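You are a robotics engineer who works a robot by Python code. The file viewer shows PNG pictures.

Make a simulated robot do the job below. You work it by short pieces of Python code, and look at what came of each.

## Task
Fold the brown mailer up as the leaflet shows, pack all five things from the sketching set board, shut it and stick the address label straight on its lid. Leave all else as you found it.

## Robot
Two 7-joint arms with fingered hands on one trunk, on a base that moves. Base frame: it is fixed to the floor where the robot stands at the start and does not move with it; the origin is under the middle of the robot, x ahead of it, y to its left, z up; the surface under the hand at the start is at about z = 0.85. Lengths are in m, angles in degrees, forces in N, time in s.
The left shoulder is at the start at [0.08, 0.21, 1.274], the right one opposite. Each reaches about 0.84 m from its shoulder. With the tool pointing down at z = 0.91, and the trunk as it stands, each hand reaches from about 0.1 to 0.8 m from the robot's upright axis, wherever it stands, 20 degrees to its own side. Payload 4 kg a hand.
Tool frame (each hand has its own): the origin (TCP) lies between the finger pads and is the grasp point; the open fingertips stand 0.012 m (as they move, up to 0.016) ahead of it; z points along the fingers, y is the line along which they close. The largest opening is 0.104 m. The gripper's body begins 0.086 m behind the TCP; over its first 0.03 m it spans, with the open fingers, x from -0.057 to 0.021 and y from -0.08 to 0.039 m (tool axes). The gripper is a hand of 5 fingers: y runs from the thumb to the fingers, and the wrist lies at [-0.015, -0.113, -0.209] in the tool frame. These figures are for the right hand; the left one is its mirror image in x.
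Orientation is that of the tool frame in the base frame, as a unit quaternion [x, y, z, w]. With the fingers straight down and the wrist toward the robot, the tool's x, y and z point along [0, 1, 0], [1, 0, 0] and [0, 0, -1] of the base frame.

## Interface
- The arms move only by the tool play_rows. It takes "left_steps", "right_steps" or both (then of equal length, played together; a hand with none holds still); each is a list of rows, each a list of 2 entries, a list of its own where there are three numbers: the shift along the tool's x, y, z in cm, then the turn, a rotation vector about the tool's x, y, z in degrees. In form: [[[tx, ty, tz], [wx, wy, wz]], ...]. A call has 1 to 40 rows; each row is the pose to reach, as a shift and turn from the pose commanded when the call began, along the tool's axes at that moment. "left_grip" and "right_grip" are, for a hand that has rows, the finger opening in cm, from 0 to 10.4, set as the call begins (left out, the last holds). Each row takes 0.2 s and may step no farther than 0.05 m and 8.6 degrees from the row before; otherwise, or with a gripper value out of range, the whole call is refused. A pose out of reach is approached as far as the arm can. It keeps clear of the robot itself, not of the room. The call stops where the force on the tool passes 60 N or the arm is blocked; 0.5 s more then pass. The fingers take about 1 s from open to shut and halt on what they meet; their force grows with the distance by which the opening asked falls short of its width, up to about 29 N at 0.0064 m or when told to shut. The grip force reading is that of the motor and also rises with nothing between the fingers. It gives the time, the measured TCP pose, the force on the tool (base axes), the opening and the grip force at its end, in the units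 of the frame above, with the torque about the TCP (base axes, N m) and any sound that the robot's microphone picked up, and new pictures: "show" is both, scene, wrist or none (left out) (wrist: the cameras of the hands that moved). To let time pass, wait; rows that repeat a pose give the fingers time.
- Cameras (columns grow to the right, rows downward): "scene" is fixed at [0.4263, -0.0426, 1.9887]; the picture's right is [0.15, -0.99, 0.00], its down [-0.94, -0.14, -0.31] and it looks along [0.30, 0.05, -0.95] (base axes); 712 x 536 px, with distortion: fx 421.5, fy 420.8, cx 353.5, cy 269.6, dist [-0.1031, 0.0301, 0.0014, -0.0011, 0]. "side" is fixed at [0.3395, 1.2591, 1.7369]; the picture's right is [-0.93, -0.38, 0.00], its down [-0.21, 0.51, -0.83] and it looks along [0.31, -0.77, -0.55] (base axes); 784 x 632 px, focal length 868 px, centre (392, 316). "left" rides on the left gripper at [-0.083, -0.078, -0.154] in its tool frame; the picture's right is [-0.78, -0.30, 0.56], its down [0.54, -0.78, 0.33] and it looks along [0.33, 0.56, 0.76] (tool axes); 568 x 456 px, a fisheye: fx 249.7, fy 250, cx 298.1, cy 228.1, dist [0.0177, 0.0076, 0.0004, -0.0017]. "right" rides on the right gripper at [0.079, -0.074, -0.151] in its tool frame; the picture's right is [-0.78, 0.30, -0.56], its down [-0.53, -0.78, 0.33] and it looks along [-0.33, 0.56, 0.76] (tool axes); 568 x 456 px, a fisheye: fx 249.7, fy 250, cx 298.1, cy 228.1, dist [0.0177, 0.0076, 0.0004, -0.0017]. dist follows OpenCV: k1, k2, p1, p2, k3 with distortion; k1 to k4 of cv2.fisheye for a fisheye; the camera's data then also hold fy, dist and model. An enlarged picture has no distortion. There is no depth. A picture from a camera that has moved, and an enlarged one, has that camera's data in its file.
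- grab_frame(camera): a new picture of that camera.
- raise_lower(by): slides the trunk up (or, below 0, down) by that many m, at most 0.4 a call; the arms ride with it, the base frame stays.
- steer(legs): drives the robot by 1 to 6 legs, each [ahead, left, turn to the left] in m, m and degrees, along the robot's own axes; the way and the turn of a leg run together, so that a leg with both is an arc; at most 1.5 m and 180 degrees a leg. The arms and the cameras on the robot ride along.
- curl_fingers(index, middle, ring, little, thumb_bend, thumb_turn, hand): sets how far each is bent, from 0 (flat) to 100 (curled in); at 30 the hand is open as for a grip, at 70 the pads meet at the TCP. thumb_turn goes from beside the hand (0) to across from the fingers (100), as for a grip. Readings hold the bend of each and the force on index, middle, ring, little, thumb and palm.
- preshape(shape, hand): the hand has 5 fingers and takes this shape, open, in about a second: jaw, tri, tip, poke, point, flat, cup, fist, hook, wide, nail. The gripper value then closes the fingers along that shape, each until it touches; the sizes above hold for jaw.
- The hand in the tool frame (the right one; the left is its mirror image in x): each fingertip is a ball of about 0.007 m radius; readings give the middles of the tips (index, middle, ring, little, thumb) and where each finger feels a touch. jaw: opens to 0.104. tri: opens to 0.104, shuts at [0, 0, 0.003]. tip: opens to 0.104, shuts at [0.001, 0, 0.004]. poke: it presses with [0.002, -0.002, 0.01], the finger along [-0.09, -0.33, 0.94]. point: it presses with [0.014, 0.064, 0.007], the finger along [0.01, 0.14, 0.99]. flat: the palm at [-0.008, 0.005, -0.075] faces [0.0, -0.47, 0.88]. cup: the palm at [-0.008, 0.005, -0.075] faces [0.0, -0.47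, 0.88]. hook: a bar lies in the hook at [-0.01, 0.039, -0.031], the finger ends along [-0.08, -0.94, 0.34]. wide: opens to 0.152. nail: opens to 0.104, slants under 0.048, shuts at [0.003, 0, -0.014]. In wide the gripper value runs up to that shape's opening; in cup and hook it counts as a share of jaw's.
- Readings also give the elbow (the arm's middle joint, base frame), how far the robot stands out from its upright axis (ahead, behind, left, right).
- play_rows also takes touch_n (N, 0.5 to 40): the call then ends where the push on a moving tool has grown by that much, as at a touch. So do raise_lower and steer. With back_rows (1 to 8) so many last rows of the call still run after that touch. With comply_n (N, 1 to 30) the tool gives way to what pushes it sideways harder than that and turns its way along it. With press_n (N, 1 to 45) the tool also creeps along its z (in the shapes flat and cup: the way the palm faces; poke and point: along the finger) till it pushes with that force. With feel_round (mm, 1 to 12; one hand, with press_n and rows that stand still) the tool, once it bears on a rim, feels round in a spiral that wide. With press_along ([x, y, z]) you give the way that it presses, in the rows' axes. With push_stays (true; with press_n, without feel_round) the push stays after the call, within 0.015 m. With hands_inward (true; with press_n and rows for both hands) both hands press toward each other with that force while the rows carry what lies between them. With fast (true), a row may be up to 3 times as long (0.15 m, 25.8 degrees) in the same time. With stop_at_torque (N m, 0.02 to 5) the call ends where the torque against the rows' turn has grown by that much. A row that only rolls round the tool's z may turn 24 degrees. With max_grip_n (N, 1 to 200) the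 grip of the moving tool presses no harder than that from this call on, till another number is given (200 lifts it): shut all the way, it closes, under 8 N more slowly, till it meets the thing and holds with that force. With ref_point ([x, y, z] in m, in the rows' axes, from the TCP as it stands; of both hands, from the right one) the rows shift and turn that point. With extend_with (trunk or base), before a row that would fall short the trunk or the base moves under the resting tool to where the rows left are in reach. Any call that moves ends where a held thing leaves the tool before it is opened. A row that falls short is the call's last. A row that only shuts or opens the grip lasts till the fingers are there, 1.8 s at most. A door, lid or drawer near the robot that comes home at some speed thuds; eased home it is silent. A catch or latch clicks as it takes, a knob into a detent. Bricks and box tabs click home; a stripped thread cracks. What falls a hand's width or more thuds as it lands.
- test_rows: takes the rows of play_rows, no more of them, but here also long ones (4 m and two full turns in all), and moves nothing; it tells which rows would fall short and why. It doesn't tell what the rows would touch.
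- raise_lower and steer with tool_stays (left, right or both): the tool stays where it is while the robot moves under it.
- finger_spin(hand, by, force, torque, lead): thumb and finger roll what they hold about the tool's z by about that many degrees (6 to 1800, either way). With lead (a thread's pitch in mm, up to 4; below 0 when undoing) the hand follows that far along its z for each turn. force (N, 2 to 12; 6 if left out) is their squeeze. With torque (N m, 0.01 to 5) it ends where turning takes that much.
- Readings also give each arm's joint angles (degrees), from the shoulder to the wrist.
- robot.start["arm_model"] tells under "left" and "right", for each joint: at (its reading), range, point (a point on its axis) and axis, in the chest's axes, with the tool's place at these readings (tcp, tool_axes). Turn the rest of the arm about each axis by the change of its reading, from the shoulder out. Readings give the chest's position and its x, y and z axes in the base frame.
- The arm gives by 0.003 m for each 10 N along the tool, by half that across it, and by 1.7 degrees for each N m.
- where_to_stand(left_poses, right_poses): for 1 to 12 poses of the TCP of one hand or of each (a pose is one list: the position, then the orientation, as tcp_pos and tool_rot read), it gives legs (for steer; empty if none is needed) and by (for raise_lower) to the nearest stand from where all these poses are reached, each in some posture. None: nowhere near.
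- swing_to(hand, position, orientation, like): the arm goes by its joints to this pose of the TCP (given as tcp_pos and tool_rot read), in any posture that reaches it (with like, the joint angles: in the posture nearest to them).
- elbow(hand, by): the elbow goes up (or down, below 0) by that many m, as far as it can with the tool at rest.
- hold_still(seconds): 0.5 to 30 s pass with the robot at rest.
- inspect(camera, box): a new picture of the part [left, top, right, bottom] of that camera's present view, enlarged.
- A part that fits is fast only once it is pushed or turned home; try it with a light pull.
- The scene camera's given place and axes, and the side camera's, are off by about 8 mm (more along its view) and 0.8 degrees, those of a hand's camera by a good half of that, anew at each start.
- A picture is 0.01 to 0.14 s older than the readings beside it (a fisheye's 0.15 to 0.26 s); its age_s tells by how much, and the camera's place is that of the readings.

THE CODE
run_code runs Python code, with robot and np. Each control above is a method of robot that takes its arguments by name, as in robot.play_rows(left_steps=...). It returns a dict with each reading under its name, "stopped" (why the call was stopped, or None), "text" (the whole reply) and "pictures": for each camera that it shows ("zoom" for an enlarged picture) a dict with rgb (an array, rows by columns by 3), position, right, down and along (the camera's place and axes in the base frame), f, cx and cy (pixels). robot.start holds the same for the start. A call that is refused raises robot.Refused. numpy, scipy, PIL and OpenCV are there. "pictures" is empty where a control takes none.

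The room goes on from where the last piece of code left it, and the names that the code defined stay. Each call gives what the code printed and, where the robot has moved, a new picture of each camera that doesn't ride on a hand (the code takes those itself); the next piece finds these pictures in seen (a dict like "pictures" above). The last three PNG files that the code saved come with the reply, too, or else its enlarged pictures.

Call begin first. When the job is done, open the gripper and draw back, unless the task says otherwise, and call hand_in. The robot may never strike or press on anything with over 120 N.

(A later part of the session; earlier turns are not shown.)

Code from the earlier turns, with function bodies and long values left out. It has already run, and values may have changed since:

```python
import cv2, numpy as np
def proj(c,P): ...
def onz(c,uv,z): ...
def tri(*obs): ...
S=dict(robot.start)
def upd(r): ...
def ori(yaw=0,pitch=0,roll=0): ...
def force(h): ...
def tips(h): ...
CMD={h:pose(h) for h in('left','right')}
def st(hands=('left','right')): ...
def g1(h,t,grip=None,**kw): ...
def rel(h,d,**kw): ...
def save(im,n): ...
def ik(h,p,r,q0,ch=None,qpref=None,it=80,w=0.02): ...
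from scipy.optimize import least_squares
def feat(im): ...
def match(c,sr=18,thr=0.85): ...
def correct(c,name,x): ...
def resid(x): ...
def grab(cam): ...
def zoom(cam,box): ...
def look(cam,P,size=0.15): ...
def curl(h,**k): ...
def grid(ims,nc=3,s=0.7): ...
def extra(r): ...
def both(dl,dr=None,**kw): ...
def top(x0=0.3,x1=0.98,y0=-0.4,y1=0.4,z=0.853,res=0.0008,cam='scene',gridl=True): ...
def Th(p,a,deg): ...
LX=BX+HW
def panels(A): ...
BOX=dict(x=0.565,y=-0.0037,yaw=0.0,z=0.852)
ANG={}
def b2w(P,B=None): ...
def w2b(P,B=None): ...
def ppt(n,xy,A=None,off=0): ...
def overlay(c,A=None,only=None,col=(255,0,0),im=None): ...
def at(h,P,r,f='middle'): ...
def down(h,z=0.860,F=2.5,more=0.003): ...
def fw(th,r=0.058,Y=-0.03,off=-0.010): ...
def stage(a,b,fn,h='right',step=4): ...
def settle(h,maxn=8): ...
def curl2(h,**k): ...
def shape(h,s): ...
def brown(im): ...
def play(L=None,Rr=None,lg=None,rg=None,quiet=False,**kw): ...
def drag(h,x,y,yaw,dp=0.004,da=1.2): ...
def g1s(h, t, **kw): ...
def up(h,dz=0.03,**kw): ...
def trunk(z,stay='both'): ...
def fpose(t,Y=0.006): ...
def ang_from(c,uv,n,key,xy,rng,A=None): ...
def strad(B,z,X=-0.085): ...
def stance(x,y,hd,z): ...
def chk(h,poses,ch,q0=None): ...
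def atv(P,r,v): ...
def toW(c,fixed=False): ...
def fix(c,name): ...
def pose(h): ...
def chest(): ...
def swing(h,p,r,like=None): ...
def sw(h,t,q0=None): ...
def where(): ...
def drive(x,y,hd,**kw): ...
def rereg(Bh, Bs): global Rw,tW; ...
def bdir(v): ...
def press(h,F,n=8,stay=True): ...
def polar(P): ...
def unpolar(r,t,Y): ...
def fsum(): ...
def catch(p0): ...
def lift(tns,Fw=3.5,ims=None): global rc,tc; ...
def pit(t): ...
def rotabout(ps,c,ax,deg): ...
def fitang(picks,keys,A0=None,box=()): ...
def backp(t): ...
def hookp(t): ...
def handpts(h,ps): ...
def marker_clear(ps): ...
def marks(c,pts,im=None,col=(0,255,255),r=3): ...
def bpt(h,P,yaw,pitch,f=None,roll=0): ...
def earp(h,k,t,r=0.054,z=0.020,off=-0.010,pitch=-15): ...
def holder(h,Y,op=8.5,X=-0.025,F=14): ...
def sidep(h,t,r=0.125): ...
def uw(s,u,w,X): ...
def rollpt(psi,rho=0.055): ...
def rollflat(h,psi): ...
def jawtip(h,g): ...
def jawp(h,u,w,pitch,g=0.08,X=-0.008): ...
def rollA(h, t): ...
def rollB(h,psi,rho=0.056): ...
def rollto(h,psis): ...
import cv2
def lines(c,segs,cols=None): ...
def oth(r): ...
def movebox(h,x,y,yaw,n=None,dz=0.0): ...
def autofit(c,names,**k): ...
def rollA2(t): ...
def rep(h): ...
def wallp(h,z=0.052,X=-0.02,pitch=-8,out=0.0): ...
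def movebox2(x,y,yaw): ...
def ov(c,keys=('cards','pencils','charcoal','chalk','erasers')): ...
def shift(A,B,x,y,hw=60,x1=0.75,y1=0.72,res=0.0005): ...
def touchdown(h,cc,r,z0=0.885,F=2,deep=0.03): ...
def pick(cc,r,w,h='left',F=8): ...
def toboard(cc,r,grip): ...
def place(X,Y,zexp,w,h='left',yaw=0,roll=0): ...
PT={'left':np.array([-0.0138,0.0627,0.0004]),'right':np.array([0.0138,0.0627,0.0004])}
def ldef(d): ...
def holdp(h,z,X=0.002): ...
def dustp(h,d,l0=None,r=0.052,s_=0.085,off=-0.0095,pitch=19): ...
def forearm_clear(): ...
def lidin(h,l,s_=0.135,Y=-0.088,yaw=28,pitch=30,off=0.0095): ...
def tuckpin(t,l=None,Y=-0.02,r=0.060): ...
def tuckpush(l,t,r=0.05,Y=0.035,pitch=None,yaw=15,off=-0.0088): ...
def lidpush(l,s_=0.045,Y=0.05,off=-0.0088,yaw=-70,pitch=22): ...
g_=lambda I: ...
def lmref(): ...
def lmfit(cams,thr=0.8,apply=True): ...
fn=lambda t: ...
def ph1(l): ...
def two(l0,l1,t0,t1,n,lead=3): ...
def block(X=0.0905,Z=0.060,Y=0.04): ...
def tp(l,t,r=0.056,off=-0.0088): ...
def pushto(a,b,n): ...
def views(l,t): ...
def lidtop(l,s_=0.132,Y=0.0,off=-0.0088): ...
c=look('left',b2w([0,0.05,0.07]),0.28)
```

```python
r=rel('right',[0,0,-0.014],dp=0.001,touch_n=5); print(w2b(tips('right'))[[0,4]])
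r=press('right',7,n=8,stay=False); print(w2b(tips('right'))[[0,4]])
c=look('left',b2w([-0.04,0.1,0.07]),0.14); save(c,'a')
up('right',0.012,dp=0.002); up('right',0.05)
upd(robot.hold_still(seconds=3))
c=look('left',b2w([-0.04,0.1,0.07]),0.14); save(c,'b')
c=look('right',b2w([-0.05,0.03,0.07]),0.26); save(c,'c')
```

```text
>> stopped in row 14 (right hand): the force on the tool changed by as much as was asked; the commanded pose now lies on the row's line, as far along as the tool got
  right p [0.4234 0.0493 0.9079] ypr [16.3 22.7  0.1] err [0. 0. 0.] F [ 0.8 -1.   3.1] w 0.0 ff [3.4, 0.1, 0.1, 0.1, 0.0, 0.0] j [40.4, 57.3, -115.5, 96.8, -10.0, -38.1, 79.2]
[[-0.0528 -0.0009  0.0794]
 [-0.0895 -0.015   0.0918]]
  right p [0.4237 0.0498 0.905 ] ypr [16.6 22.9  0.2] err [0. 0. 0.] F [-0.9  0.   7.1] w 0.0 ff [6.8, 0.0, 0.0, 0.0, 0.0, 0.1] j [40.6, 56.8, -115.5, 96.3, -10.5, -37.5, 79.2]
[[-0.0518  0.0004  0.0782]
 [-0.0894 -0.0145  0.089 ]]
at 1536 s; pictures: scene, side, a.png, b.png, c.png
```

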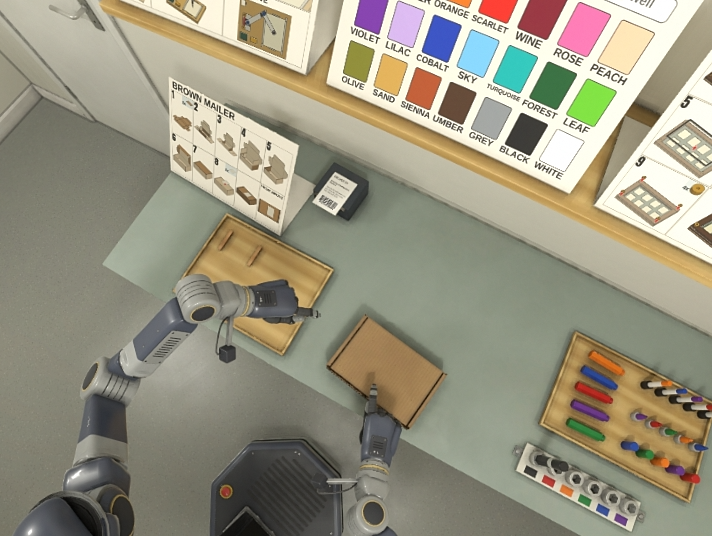

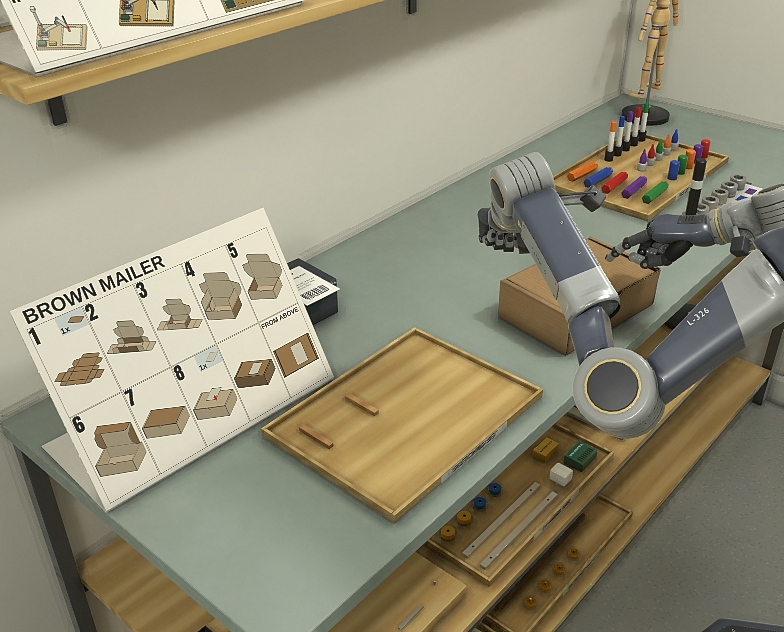

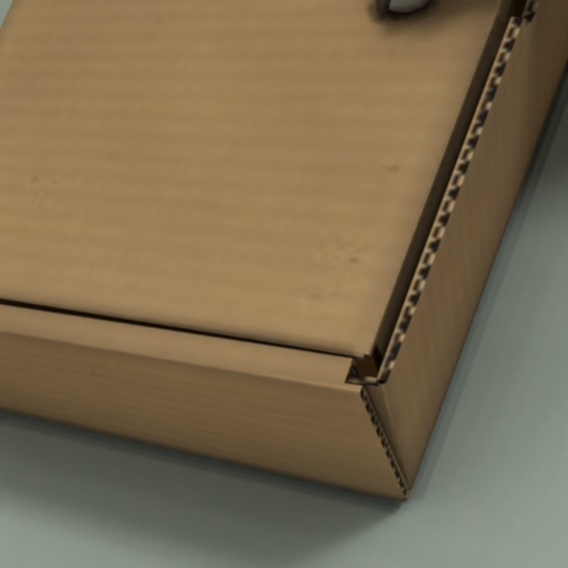

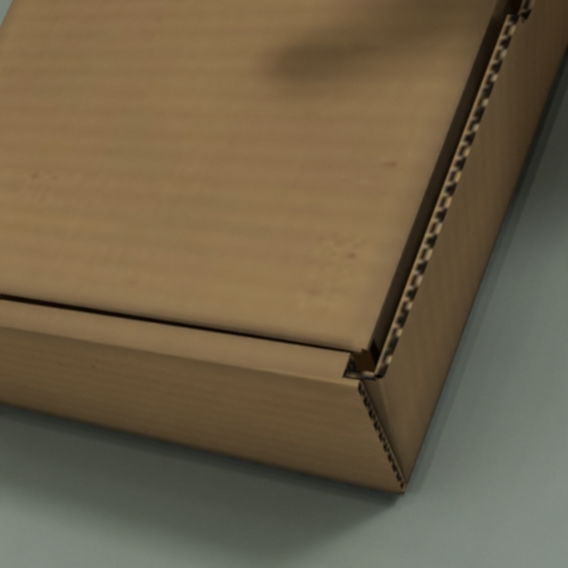

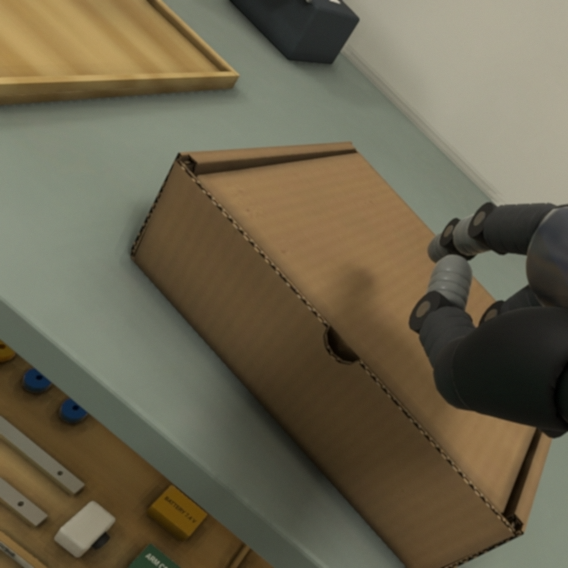

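```python
ANG.update(l=93,t=86)
g1('right',(np.array([0.40,-0.06,1.04]),ori(25,15)),quiet=True)
LP=np.array([0.9,0.43,0.90])
cA=look('scene',LP,0.2); save(cA,'a')
cB=look('side',LP,0.2); save(cB,'b')
cL=look('left',LP,0.2); save(cL,'c')
```

```text
at 1539 s; pictures: scene, side, a.png, b.png, c.png
```

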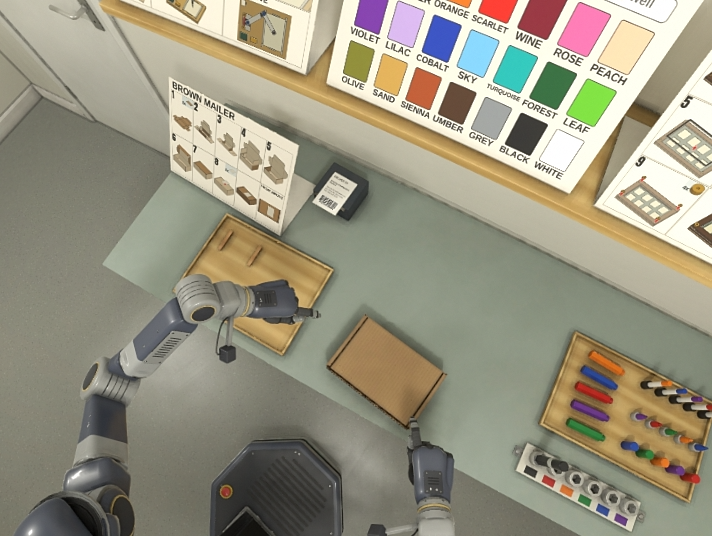

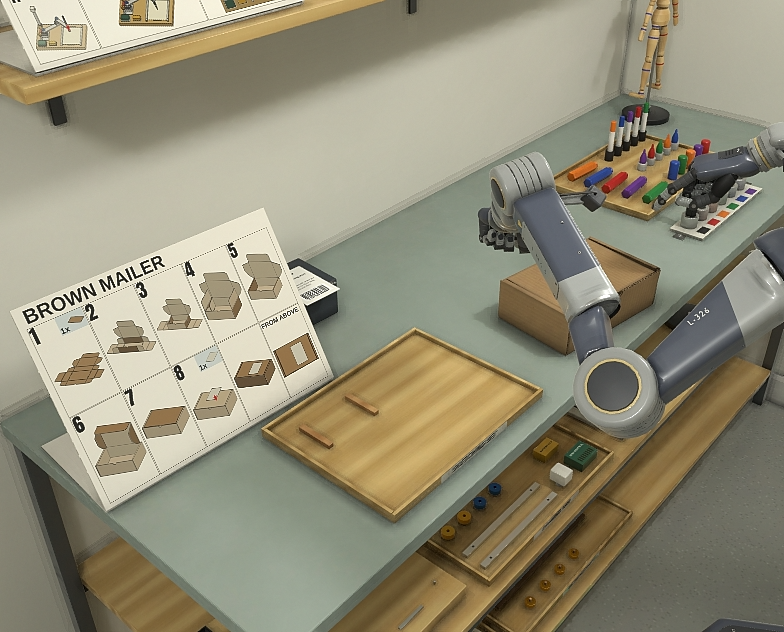

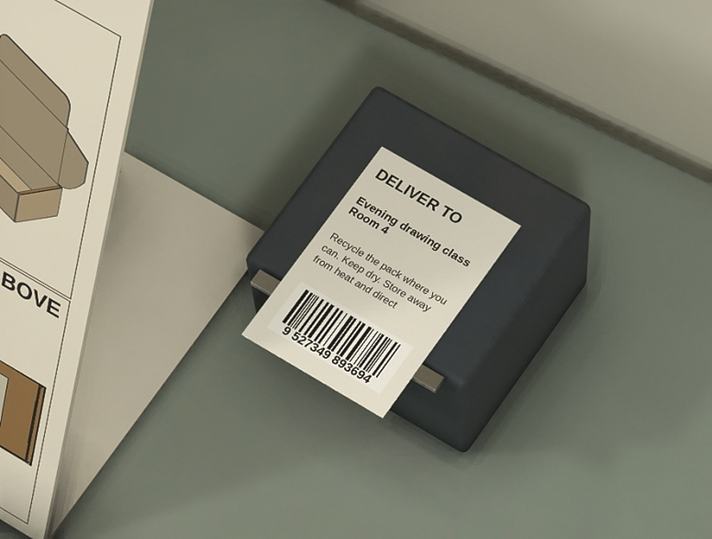

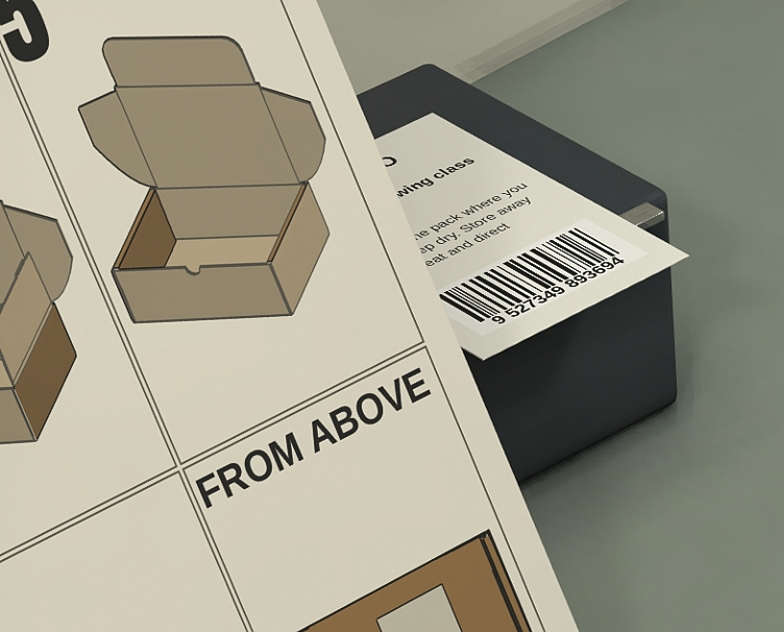

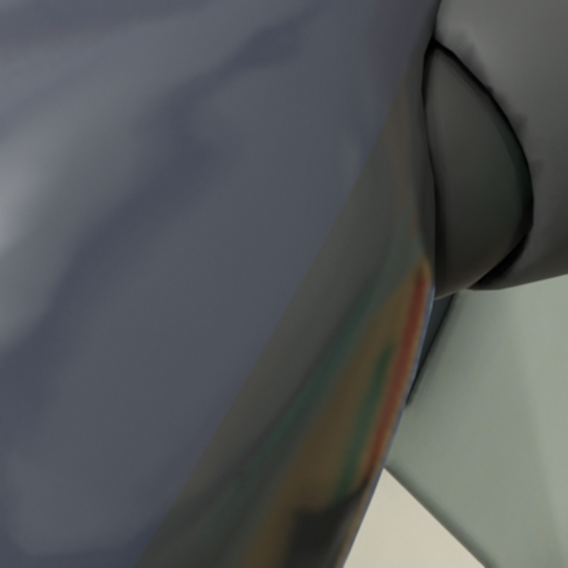

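```python
LB={}
for n,a,b in (('FL',(242,336),(484,361)),('FR',(384,418),(690,256)),('BR',(521,226),(433,113)),('barR',(439,392),(664,215)),('blockBR',(588,204),(428,64)),('blockFRbot',(466,452),(677,401))):
    P,e=tri((cA,a),(cB,b)); LB[n]=P; print(n,P,np.round(e[0]*1000,1))
LB['BL']=onz(cA,(382,147),LB['BR'][2]); print(LB['BL'])
print(np.linalg.norm(LB['FL']-LB['FR']),np.linalg.norm(LB['BR']-LB['FR']),np.degrees(np.arctan2(*(LB['BR']-LB['FR'])[1::-1])))
sc_=grab('scene'); sd_=grab('side')
for n,a,b in (('leaf top right',(299,145),(263,209)),('leaf bot right',(281,235),(333,378)),('leaf top left',(169,78),(11,310)),('shelf front left',(101,8),(15,106))):
    P,e=tri((sc_,a),(sd_,b)); print(n,P,np.round(e[0]*1000,1))
```

```text
FL [0.838  0.4539 0.9228] 0.2
FR [0.833  0.3779 0.9231] 0.3
BR [0.9463 0.3699 0.9232] 0.4
barR [0.8572 0.3635 0.9202] 0.0
blockBR [0.9714 0.3486 0.9214] 0.8
blockFRbot [0.8649 0.3548 0.8489] 0.5
[0.9521 0.4458 0.9232]
0.07612669079293169 0.11361422806960879 -4.06864658964313
leaf top right [0.8807 0.4964 1.1101] 1.3
leaf bot right [0.7321 0.5046 0.8499] 1.3
leaf top left [0.9029 0.9125 1.1127] 0.9
shelf front left [0.8235 0.8765 1.3985] 0.5
at 1539 s; pictures: none, as the robot has not moved
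```

```python
LF=(LB['FL']+LB['FR'])/2; LYAW=-4.0
def labp(back=0.0,dz=0.0,pitch=57,inset=0.012):
    d=np.array([np.cos(np.radians(LYAW)),np.sin(np.radians(LYAW)),0])
    return at('left',LF+d*(inset-back)+[0,0,dz],ori(LYAW,pitch),[0,0,0.0035])
for stn in ((0.07,0.2,0,1.25),(0.07,0.2,0,1.18),(0.07,0.12,0,1.22),(0.04,0.16,0,1.2)):
    o=chk('left',[labp(0.15,0.08),labp(0.04),labp()],stance(*stn),[0,10,0,80,0,-20,0]); print(stn,[(int(a[0]),int(a[1])) for a in o],o[-1][2],o[-1][3])
g1('right',(np.array([0.47,-0.10,1.06]),ori(40,10)),quiet=True)
g1('left',(np.array([0.56,0.38,1.06]),ori(-15,15)),quiet=True)
drive(0.06,0.17,0,tool_stays='both'); trunk(1.23); st()
lmfit(('right','left'),apply=False)
```

```text
(0.07, 0.2, 0, 1.25) [(0, 55), (0, 44), (0, 34)] [ -15.   45.   60.   37.   93.  -33. -138.] [0.34 0.34 1.03]
(0.07, 0.2, 0, 1.18) [(0, 47), (0, 63), (0, 50)] [ 25.  42. -45.  52.  60.  10. -32.] [0.31 0.5  0.95]
(0.07, 0.12, 0, 1.22) [(0, 56), (0, 51), (0, 37)] [   2.   43.   34.   39.   97.  -31. -121.] [0.34 0.32 0.99]
(0.04, 0.16, 0, 1.2) [(0, 57), (0, 48), (0, 33)] [  -4.   49.   40.   35.   95.  -28. -127.] [0.33 0.34 0.99]
  !! resync right [ 3.8  0.7 -2.6] 0.9
at [ 0.059  0.17  -0.124  1.29 ]
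chest [0.112, 0.1391, 1.2339]
  left p [0.5595 0.3773 1.0608] ypr [-15.1  14.8   0.3] err [0. 0. 0.] F [ 0.2 -0.9  0.3] w 0.0962 ff [0.0, 0.1, 0.0, 0.0, 0.0, 0.0] j [58.6, 48.9, -58.3, 118.7, 42.2, -81.9, 15.6]
  right p [ 0.4703 -0.0996  1.0582] ypr [39.8  9.2  0.3] err [0. 0. 0.] F [ 0.2  0.5 -0.2] w 0.0002 ff [0.0, 0.0, 0.0, 0.1, 0.0, 0.1] j [90.7, 73.3, -75.7, 116.2, 95.1, -65.8, -18.9]
right (0.705, 0.325, 0.865) [-16.1   0.7] 0.66
right (0.484, -0.385, 0.858) [25.2  1.4] 0.11
right (0.484, -0.46, 0.858) [-16.1   9.1] 0.0
right (0.605, -0.352, 0.865) [2.1 3.5] 0.81
right (0.515, -0.325, 0.853) [4.9 0.7] 0.84
right (0.64, 0.535, 0.864) [-6.3  0. ] 0.81
right (0.705, 0.68, 0.865) [-15.4  -6.3] 0.7
right (0.45, 0.68, 0.865) [-2.1 -4.2] 0.81
left (0.705, 0.325, 0.865) [0.7 7. ] 0.74
left (0.64, 0.535, 0.864) [-2.1  6.3] 0.92
left (0.705, 0.68, 0.865) [-7.7  5.6] 0.71
left (0.45, 0.68, 0.865) [18.2  8.4] 0.04
rot 0.4612610434090087 shift [-0.0007  0.0013] at [0.57   0.2146]
at 1549 s; pictures: scene, side
```

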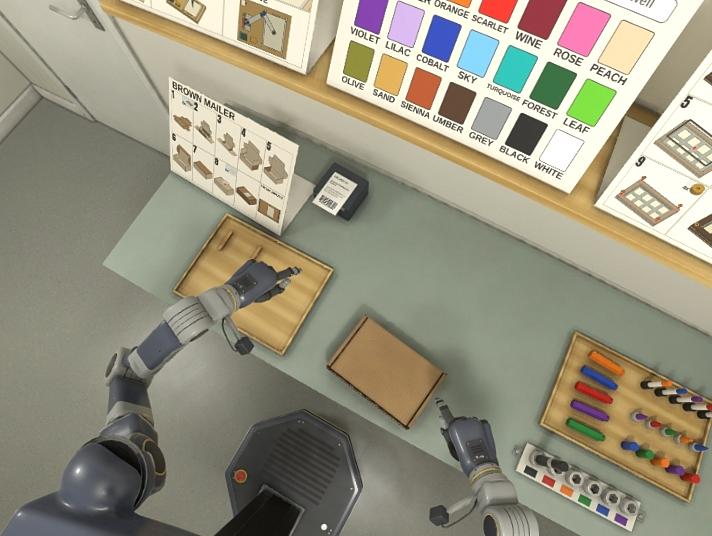

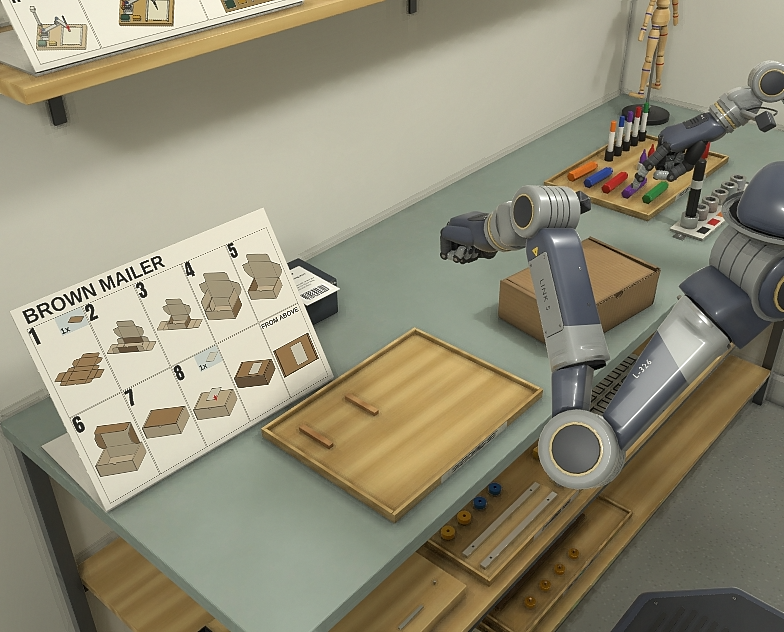

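```python
shape('left','tri'); g1('left',CMD['left'],grip=2.4,hold=5,quiet=True,max_grip_n=6); settle('left')
def armpts(h):
    q,e1,e2,pts=ik(h,*pose(h),S[h+'_joint angles'],it=2); return pts[3],pts[5]
g1('left',labp(0.15,0.08),dp=0.02,da=5); print(armpts('left'))
g1('left',labp(0.06,0.025),dp=0.012); print(armpts('left'))
cL=look('left',LF+[0.02,0,0],0.16); im=cL['rgb'].copy()
for k in ('FL','FR','BR','BL'):
    u=proj(cL,LB[k]); cv2.circle(im,(int(round(u[0])),int(round(u[1]))),2,(255,0,255),-1); print(k,u)
save(im,'a'); save(look('scene',LF+[-0.1,0,0],0.4),'b')
```

```text
left [33.0, 30.0, 95.0, 96.0, 33.0, 97.0] [[-0.0086, 0.0533, 0.0045], [0.009, 0.0588, 0.0045], [0.025, -0.0073, -0.0559], [0.0373, -0.0079, -0.0623], [0.0002, -0.0592, 0.0011]]
left [61.0, 61.0, 95.0, 96.0, 61.0, 100.0] [[-0.0086, 0.0188, 0.0036], [0.009, 0.0191, 0.004], [0.0252, -0.0062, -0.0553], [0.0363, -0.0076, -0.0628], [0.0005, -0.02, 0.0031]]
  left p [0.695  0.4253 1.0054] ypr [-3.9 57.1 -0.3] err [ 0.1 -0.5  0.6] F [-0.6  1.   0. ] w 0.0227 ff [0.1, 0.0, 0.0, 0.0, 0.0, 0.0] j [64.1, 22.3, -65.3, 91.6, 24.9, -6.5, -4.1]
(array([0.1688, 0.4835, 0.9512]), array([0.4594, 0.4576, 1.0239]))
  left p [0.7868 0.419  0.9484] ypr [-4.2 57.   0.2] err [ 2.2 -0.4 -1.4] F [0.  0.4 0.4] w 0.0227 ff [0.0, 0.0, 0.1, 0.0, 0.1, 0.0] j [37.3, 32.9, -48.3, 62.3, 25.4, 8.3, -1.5]
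(array([0.2521, 0.4812, 0.9727]), array([0.5512, 0.4506, 0.9672]))
FL [152.893  343.8622]
FR [375.8778 219.2941]
BR [382.9059 140.7261]
BL [227.8491 231.4791]
at 1560 s; pictures: scene, side, a.png, b.png
```

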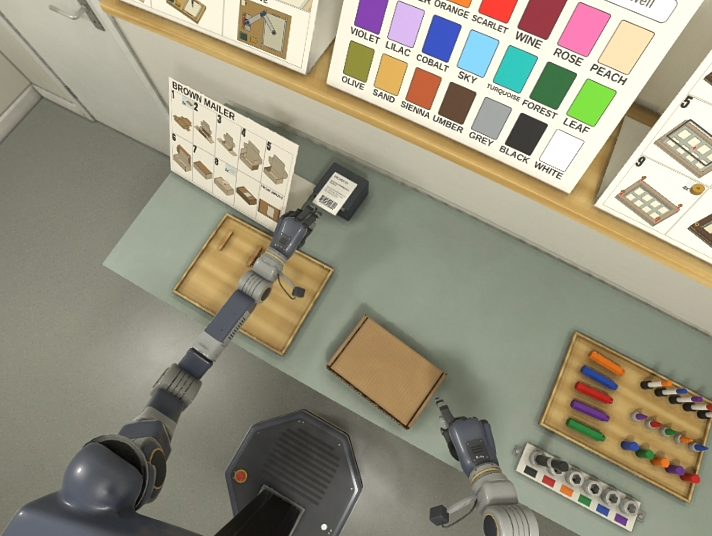

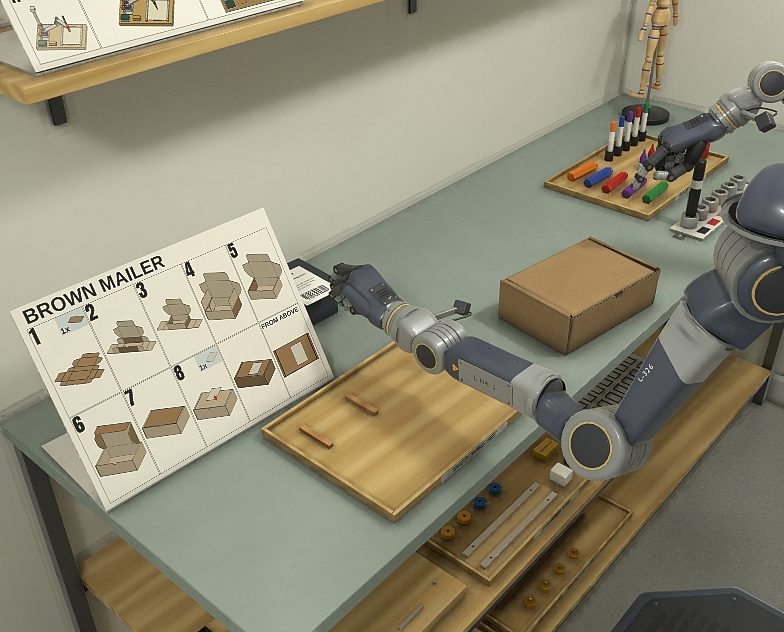

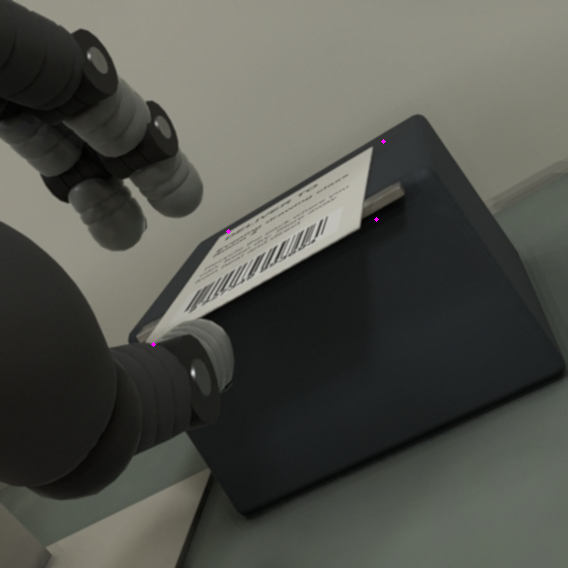

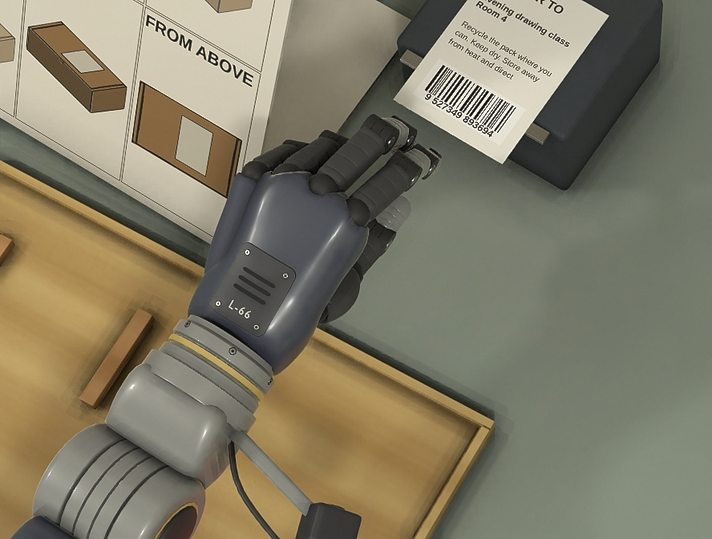

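```python
cS=look('scene',LF+[-0.1,0,0],0.4); T=tips('left'); print(proj(cS,T[[0,1,4]]))
def f(d):
    d=d/1000
    return np.r_[proj(cL,LB['FR']+d)-(359,228),proj(cL,LB['BR']+d)-(372,148),proj(cL,LB['BL']+d)-(222,235),0.5*(proj(cS,T[0]-d)-(425,163)),0.5*(proj(cS,T[1]-d)-(399,132))]
so=least_squares(f,[0.1,0.1,0.1]); print(so.x,np.round(so.fun,1)); DL=so.x/1000
assert np.abs(DL).max()<0.009
LF0=LF.copy(); LF=LF0+DL
g1('left',labp(0.04,0.0),dp=0.008,hold=1); print(armpts('left'))
g1('left',labp(0.0,0.0),dp=0.003,hold=2,touch_n=2.5); print(tips('left')[[0,1,4]])
save(look('left',LF,0.10),'a'); save(look('side',LF,0.16),'b'); save(look('scene',LF,0.2),'c')
```

```text
[[421.1062 158.3048]
 [395.3399 142.0377]
 [391.0195 204.1151]]
[-1.0447  4.3542  0.1938] [ 2.4 -0.2  1.2 -1.6 -3.1  1.7  1.9 -1.3  2.   6. ]
  left p [0.8042 0.4234 0.9245] ypr [-4.2 57.1  0.1] err [ 0.6  1.  -0.5] F [-0.3  0.8 -0.1] w 0.0227 ff [0.1, 0.1, 0.0, 0.0, 0.1, 0.0] j [33.3, 36.6, -48.7, 52.0, 26.3, 14.8, 0.8]
(array([0.272 , 0.4839, 0.9837]), array([0.5686, 0.4551, 0.943 ]))
  left p [0.8459 0.4196 0.9242] ypr [-4.2 57.   0.2] err [ 2.4 -0.  -0.8] F [-0.1 -0.3 -0.2] w 0.0227 ff [0.1, 0.0, 0.0, 0.0, 0.1, 0.1] j [25.0, 44.7, -46.9, 37.7, 28.3, 19.8, 3.7]
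[[0.8585 0.4101 0.938 ]
 [0.8602 0.4276 0.9381]
 [0.8376 0.4207 0.9057]]
at 1564 s; pictures: scene, side, a.png, b.png, c.png
```

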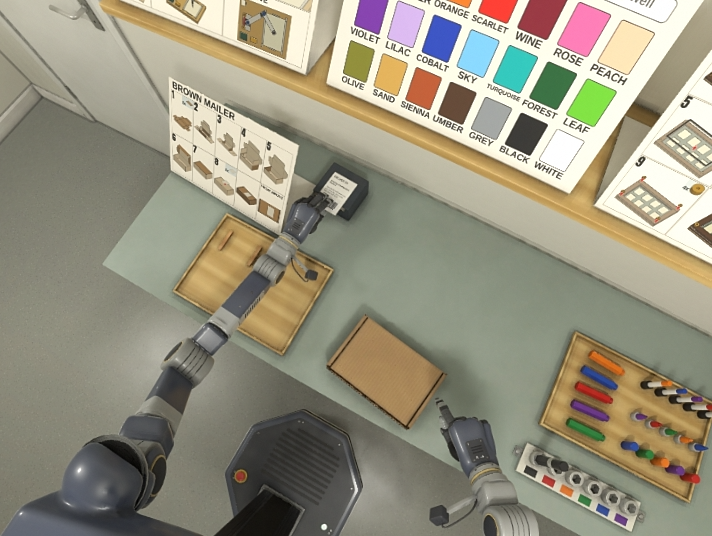

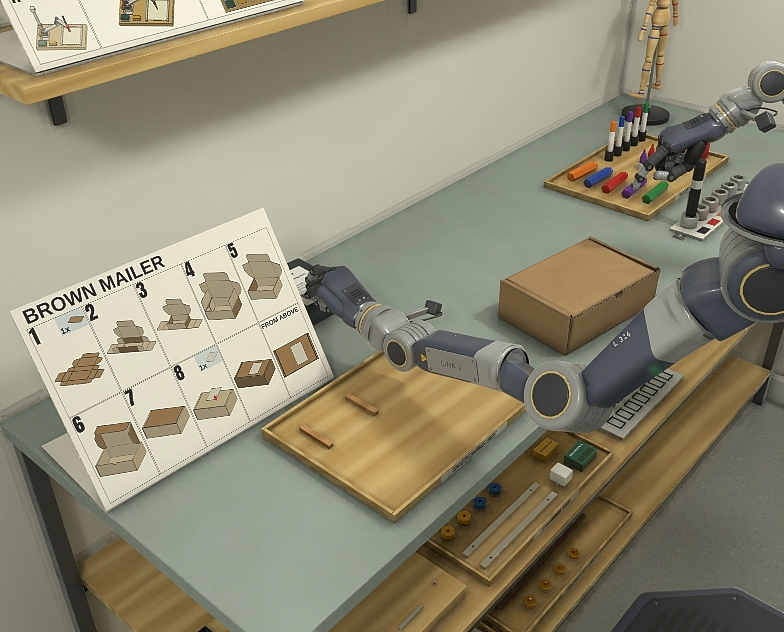

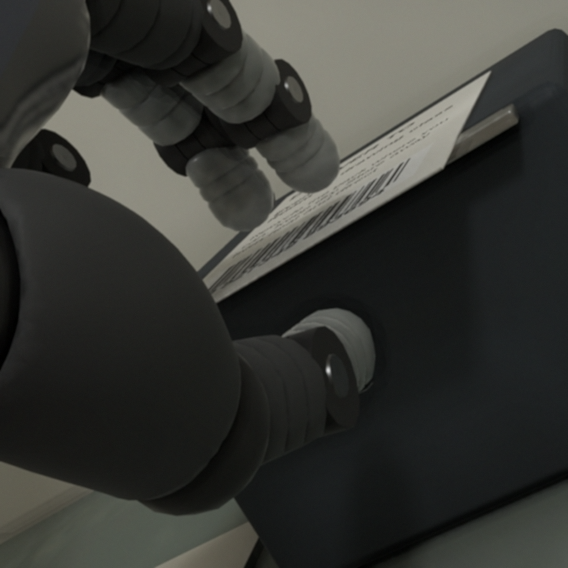

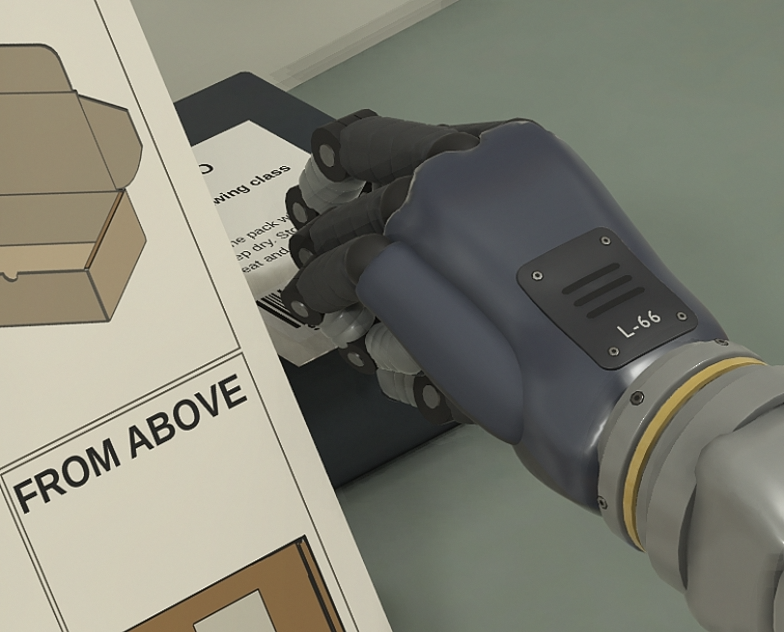

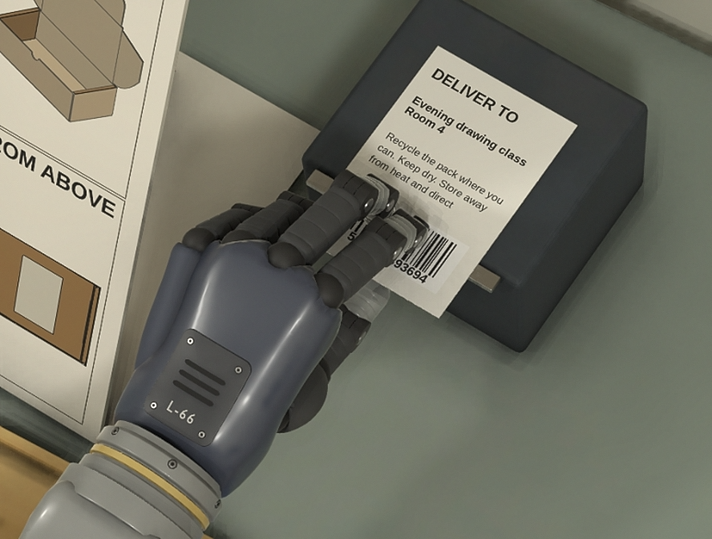

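```python
g1('left',CMD['left'][0]+[0,0,0.0007],quiet=True)
g1('left',CMD['left'],grip=0.0,hold=14,max_grip_n=6); print(tips('left')[[0,1,4]],S['left_touch'])
save(look('left',LF+[0.02,0,0],0.12),'a')
dL_=np.array([np.cos(np.radians(LYAW)),np.sin(np.radians(LYAW)),0])
g1('left',CMD['left'][0]+[0,0,0.010]-0.002*dL_,dp=0.0015,hold=3); print(S['left_touch'])
save(look('left',LF+[0.02,0,0],0.12),'b'); save(look('scene',LF+[0.03,0,0],0.2),'c')
```

```text
left p [0.8441 0.4206 0.9259] ypr [-4.2 57.5  0.2] err [0.6 0.9 0.2] F [ 0.2 -0.2  3.3] w 0.0017 ff [2.8, 5.1, 0.0, 0.1, 5.2, 0.1] j [25.0, 44.7, -46.8, 37.9, 28.3, 20.0, 3.6]
[[0.8511 0.411  0.9315]
 [0.8535 0.4288 0.9317]
 [0.8428 0.4204 0.9189]] [[-0.0085, 0.0044, 0.0071], [0.005, 0.0073, 0.011], None, None, [-0.0004, -0.0043, -0.0071]]
  left p [0.8415 0.4197 0.936 ] ypr [-4.2 57.1  0.1] err [ 0.1 -0.1  0.3] F [0.4 0.1 0.2] w 0.0024 ff [2.4, 2.1, 0.0, 0.0, 3.8, 0.1] j [26.1, 44.0, -46.2, 41.2, 28.1, 17.3, 2.7]
[[-0.0074, 0.0027, 0.0063], [0.0075, 0.0042, 0.0076], None, None, [0.0004, -0.0051, -0.0078]]
at 1571 s; pictures: scene, side, a.png, b.png, c.png
```

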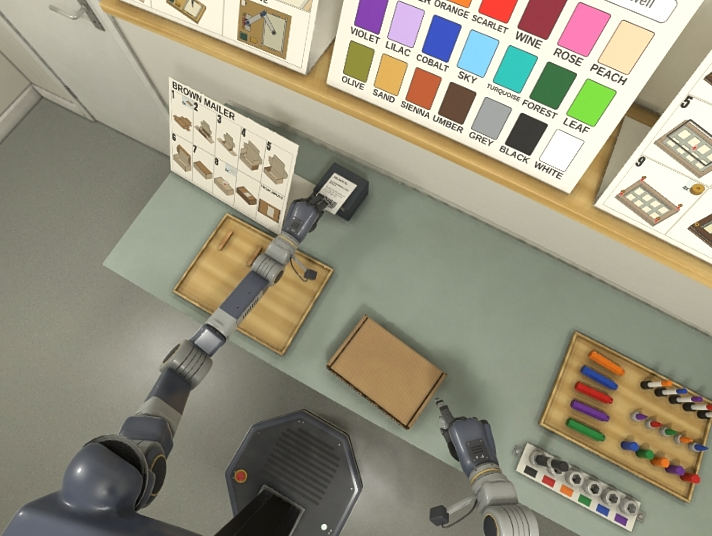

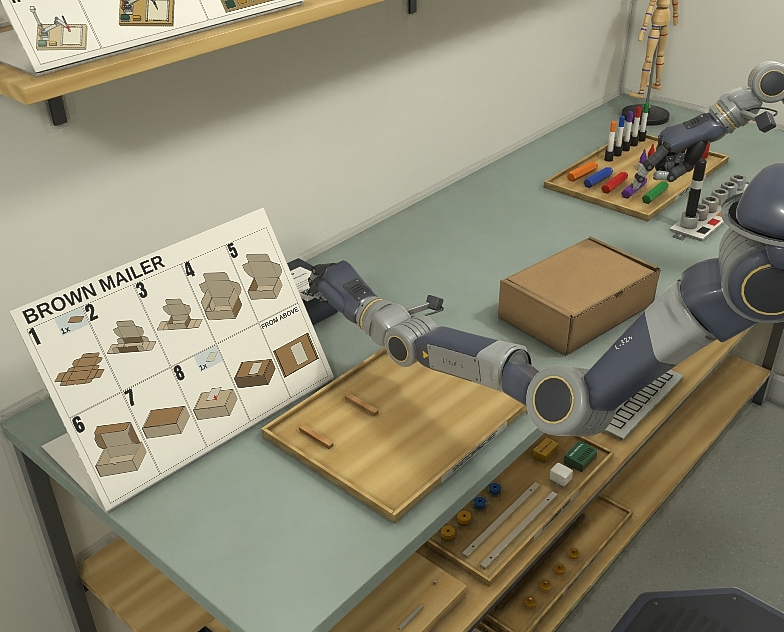

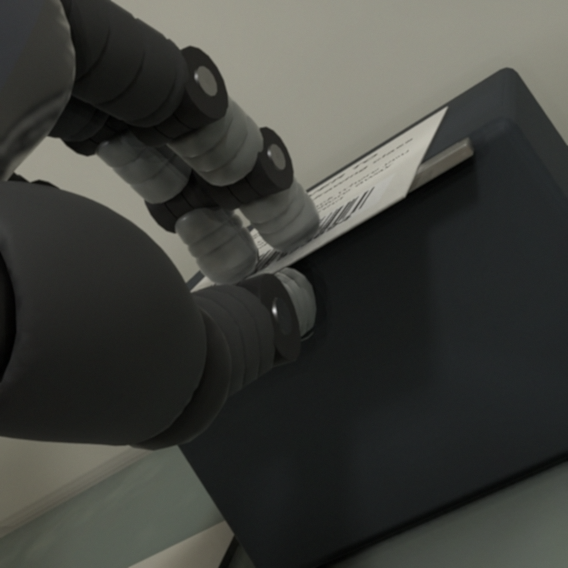

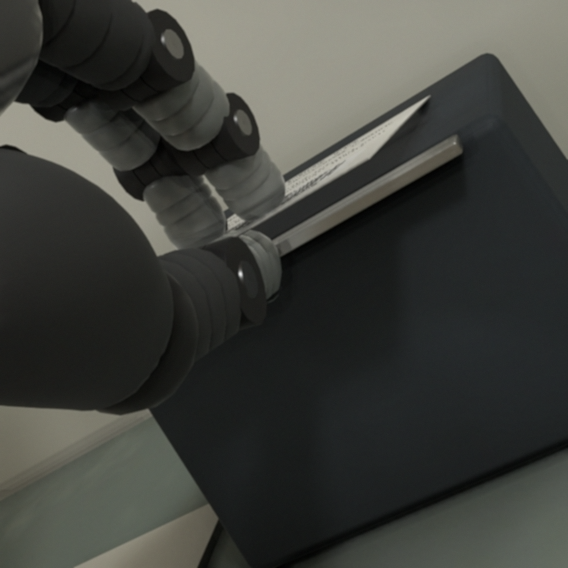

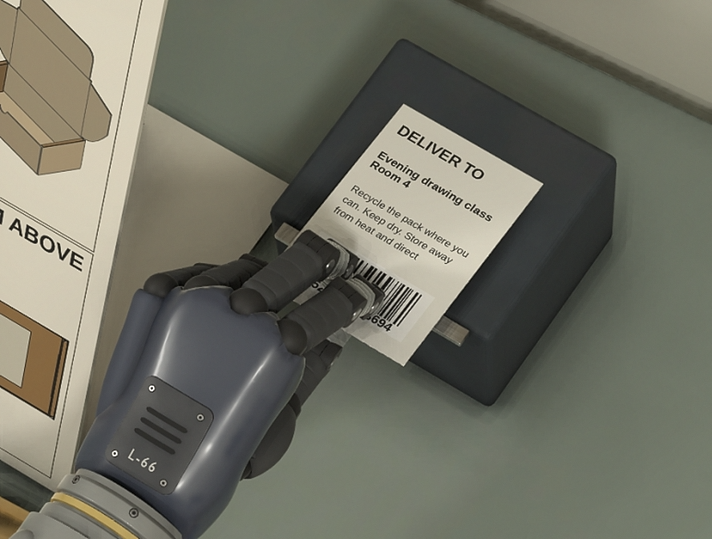

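```python
for dz,db in ((0.02,0.003),(0.02,0.008),(0.025,0.012)):
    g1('left',CMD['left'][0]+[0,0,dz]-db*dL_,dp=0.002,hold=2,quiet=True); print(S['left_finger forces'],S['left_touch'],S['left_grip_width'])
P=pose('left')[0]+[0.04,0,-0.02]
cL=look('left',P,0.18); save(cL,'a'); cA=look('scene',P,0.22); save(cA,'b'); cB=look('side',P,0.22); save(cB,'c')
```

```text
[1.5, 1.3, 0.0, 0.1, 2.6, 0.0] [[-0.0076, 0.0003, 0.005], [0.0085, 0.0013, 0.0043], None, None, [-0.0001, 0.0, 0.0009]] 0.0026
[1.4, 1.5, 0.0, 0.0, 2.7, 0.1] [[-0.008, 0.0011, 0.0026], [0.0077, 0.0007, 0.0038], None, None, [0.0001, -0.0009, 0.0019]] 0.0015
[1.4, 1.3, 0.0, 0.1, 2.7, 0.0] [[-0.0075, 0.0007, 0.0031], [0.0074, 0.0012, 0.0032], None, None, [-0.0001, -0.0006, 0.0027]] 0.0014
at 1579 s; pictures: scene, side, a.png, b.png, c.png
```

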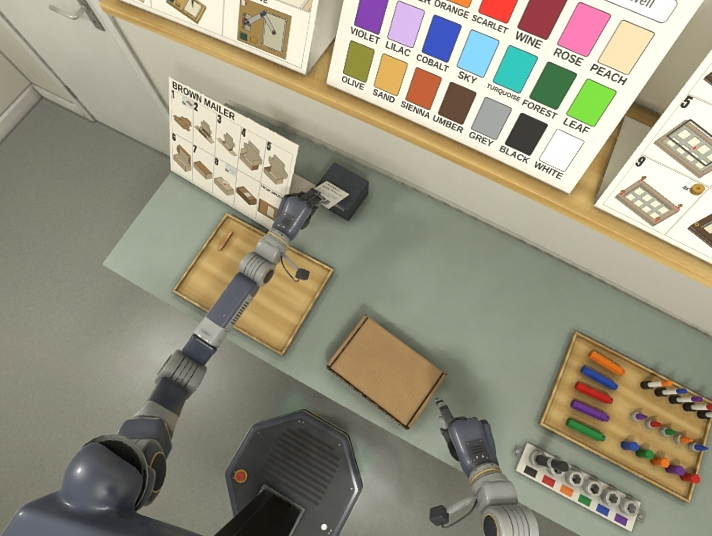

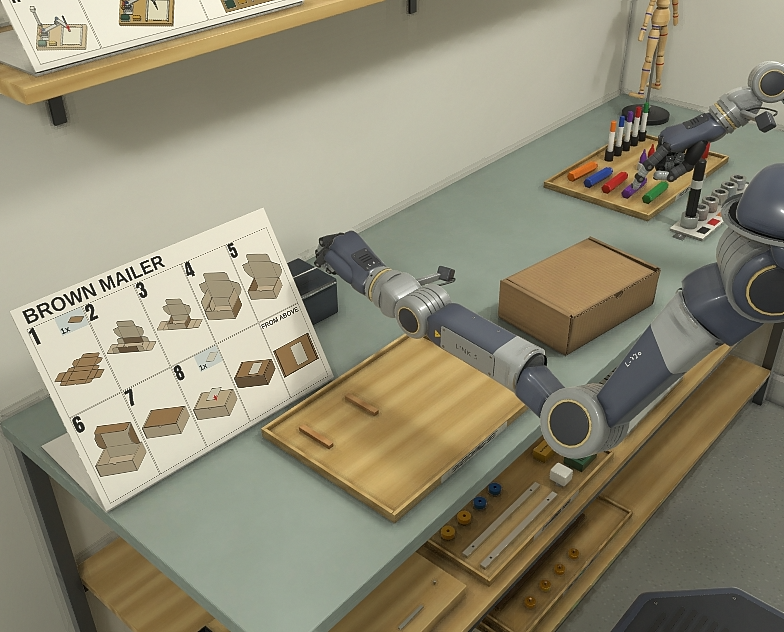

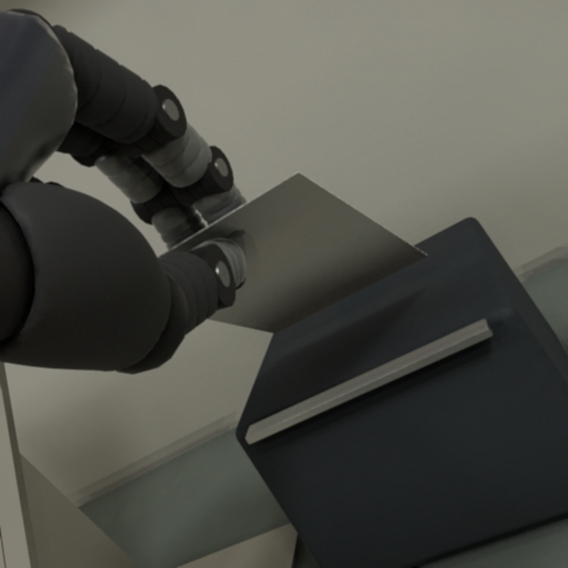

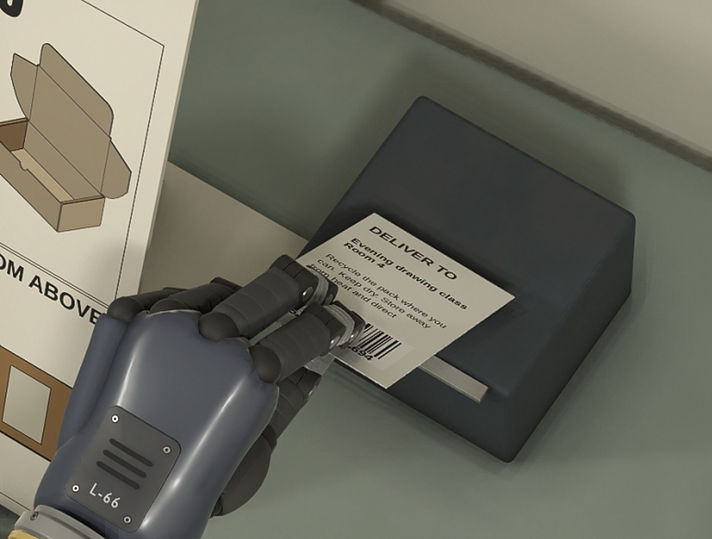

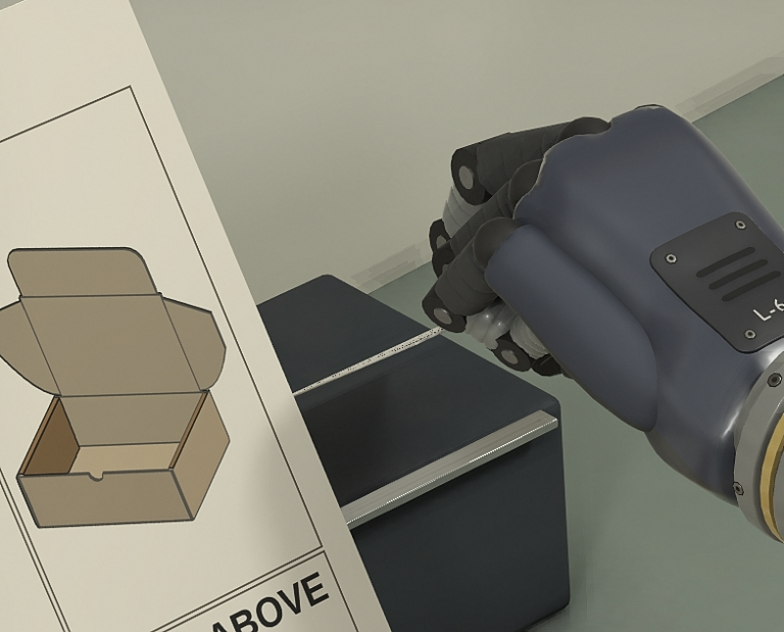

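```python
g1('left',CMD['left'],grip=0.0,hold=5,max_grip_n=9)
g1('left',CMD['left'][0]+[-0.04,0,0.03],dp=0.008,quiet=True)
g1('left',(np.array([0.62,0.33,1.06]),ori(-6,57)),dp=0.015)
def topp(X,Y,z,yaw=70,pitch=22): return at('right',b2w([X,Y,z]),ori(BOX['yaw']+yaw,pitch),PT['right'])
for stn in ((-0.09,0.0,0,1.25),(-0.09,-0.04,0,1.25),(-0.07,-0.03,0,1.28)):
    ch=stance(*stn)
    o=chk('left',[(b2w([-0.04,0,z]),ori(BOX['yaw'],57)) for z in (0.2,0.14,0.095)]+[(b2w([-0.08,0,0.09]),ori(BOX['yaw'],60))],ch,S['left_joint angles']); print(stn,[(int(a[0]),int(a[1])) for a in o],o[-2][2],o[-2][3])
    o=chk('right',[topp(0.045,0,0.15),topp(0.045,0,0.086)],ch,[36,60,-70,60,80,-70,-60]); print('   R',[(int(a[0]),int(a[1])) for a in o],o[-1][2])
drive(-0.08,-0.02,0); trunk(1.26); st()
```

```text
left p [0.8199 0.4221 1.0005] ypr [-4.2 57.   0.2] err [ 1.4  0.7 -0.2] F [-0.2  0.6  0. ] w 0.0014 ff [2.8, 2.8, 0.0, 0.1, 5.7, 0.1] j [31.3, 39.5, -41.5, 60.8, 26.3, 1.9, -1.5]
  left p [0.6203 0.3313 1.0593] ypr [-5.9 57.2 -0.1] err [ 0.3  1.3 -0.7] F [-0.6 -0.4  0.2] w 0.0014 ff [2.9, 2.8, 0.1, 0.1, 5.6, 0.0] j [34.2, 1.1, -36.7, 114.5, 8.9, -21.2, -7.3]
(-0.09, 0.0, 0, 1.25) [(0, 42), (0, 50), (0, 45), (0, 40)] [  17.    0.  -34.   89. -119.  -10.  119.] [-0.03  0.22  0.95]
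   R [(0, 54), (0, 46)] [ 14.  52. -50.  48.  86. -48. -60.]
(-0.09, -0.04, 0, 1.25) [(0, 40), (0, 49), (0, 56), (0, 53)] [ 25.  -2. -33.  91.  -6.   5.   5.] [-0.04  0.17  0.95]
   R [(0, 52), (0, 44)] [  9.  53. -51.  46.  85. -45. -57.]
(-0.07, -0.03, 0, 1.28) [(0, 41), (0, 51), (0, 59), (0, 52)] [ 21.  -6. -29.  88.  -1.  11.  -2.] [-0.04  0.17  0.98]
   R [(0, 56), (0, 48)] [ 12.  49. -53.  50.  85. -43. -59.]
at [-0.081 -0.021 -0.379  1.231]
chest [-0.0837, 0.0083, 1.2579]
  left p [0.4804 0.1373 1.0583] ypr [-5.9 56.9 -0.2] err [0. 0. 0.] F [ 0.5 -1.2  0.8] w 0.0001 ff [3.0, 2.5, 0.1, 0.0, 5.5, 0.0] j [35.5, -2.1, -36.9, 111.4, 16.3, -16.4, -16.5]
  right p [ 0.3302 -0.2916  1.0554] ypr [39.6  9.2  0.3] err [0. 0. 0.] F [-0.3  0.3  0.4] w 0.0002 ff [0.0, 0.0, 0.0, 0.0, 0.1, 0.1] j [92.0, 69.9, -79.9, 116.0, 91.7, -63.9, -21.2]
at 1589 s; pictures: scene, side
```

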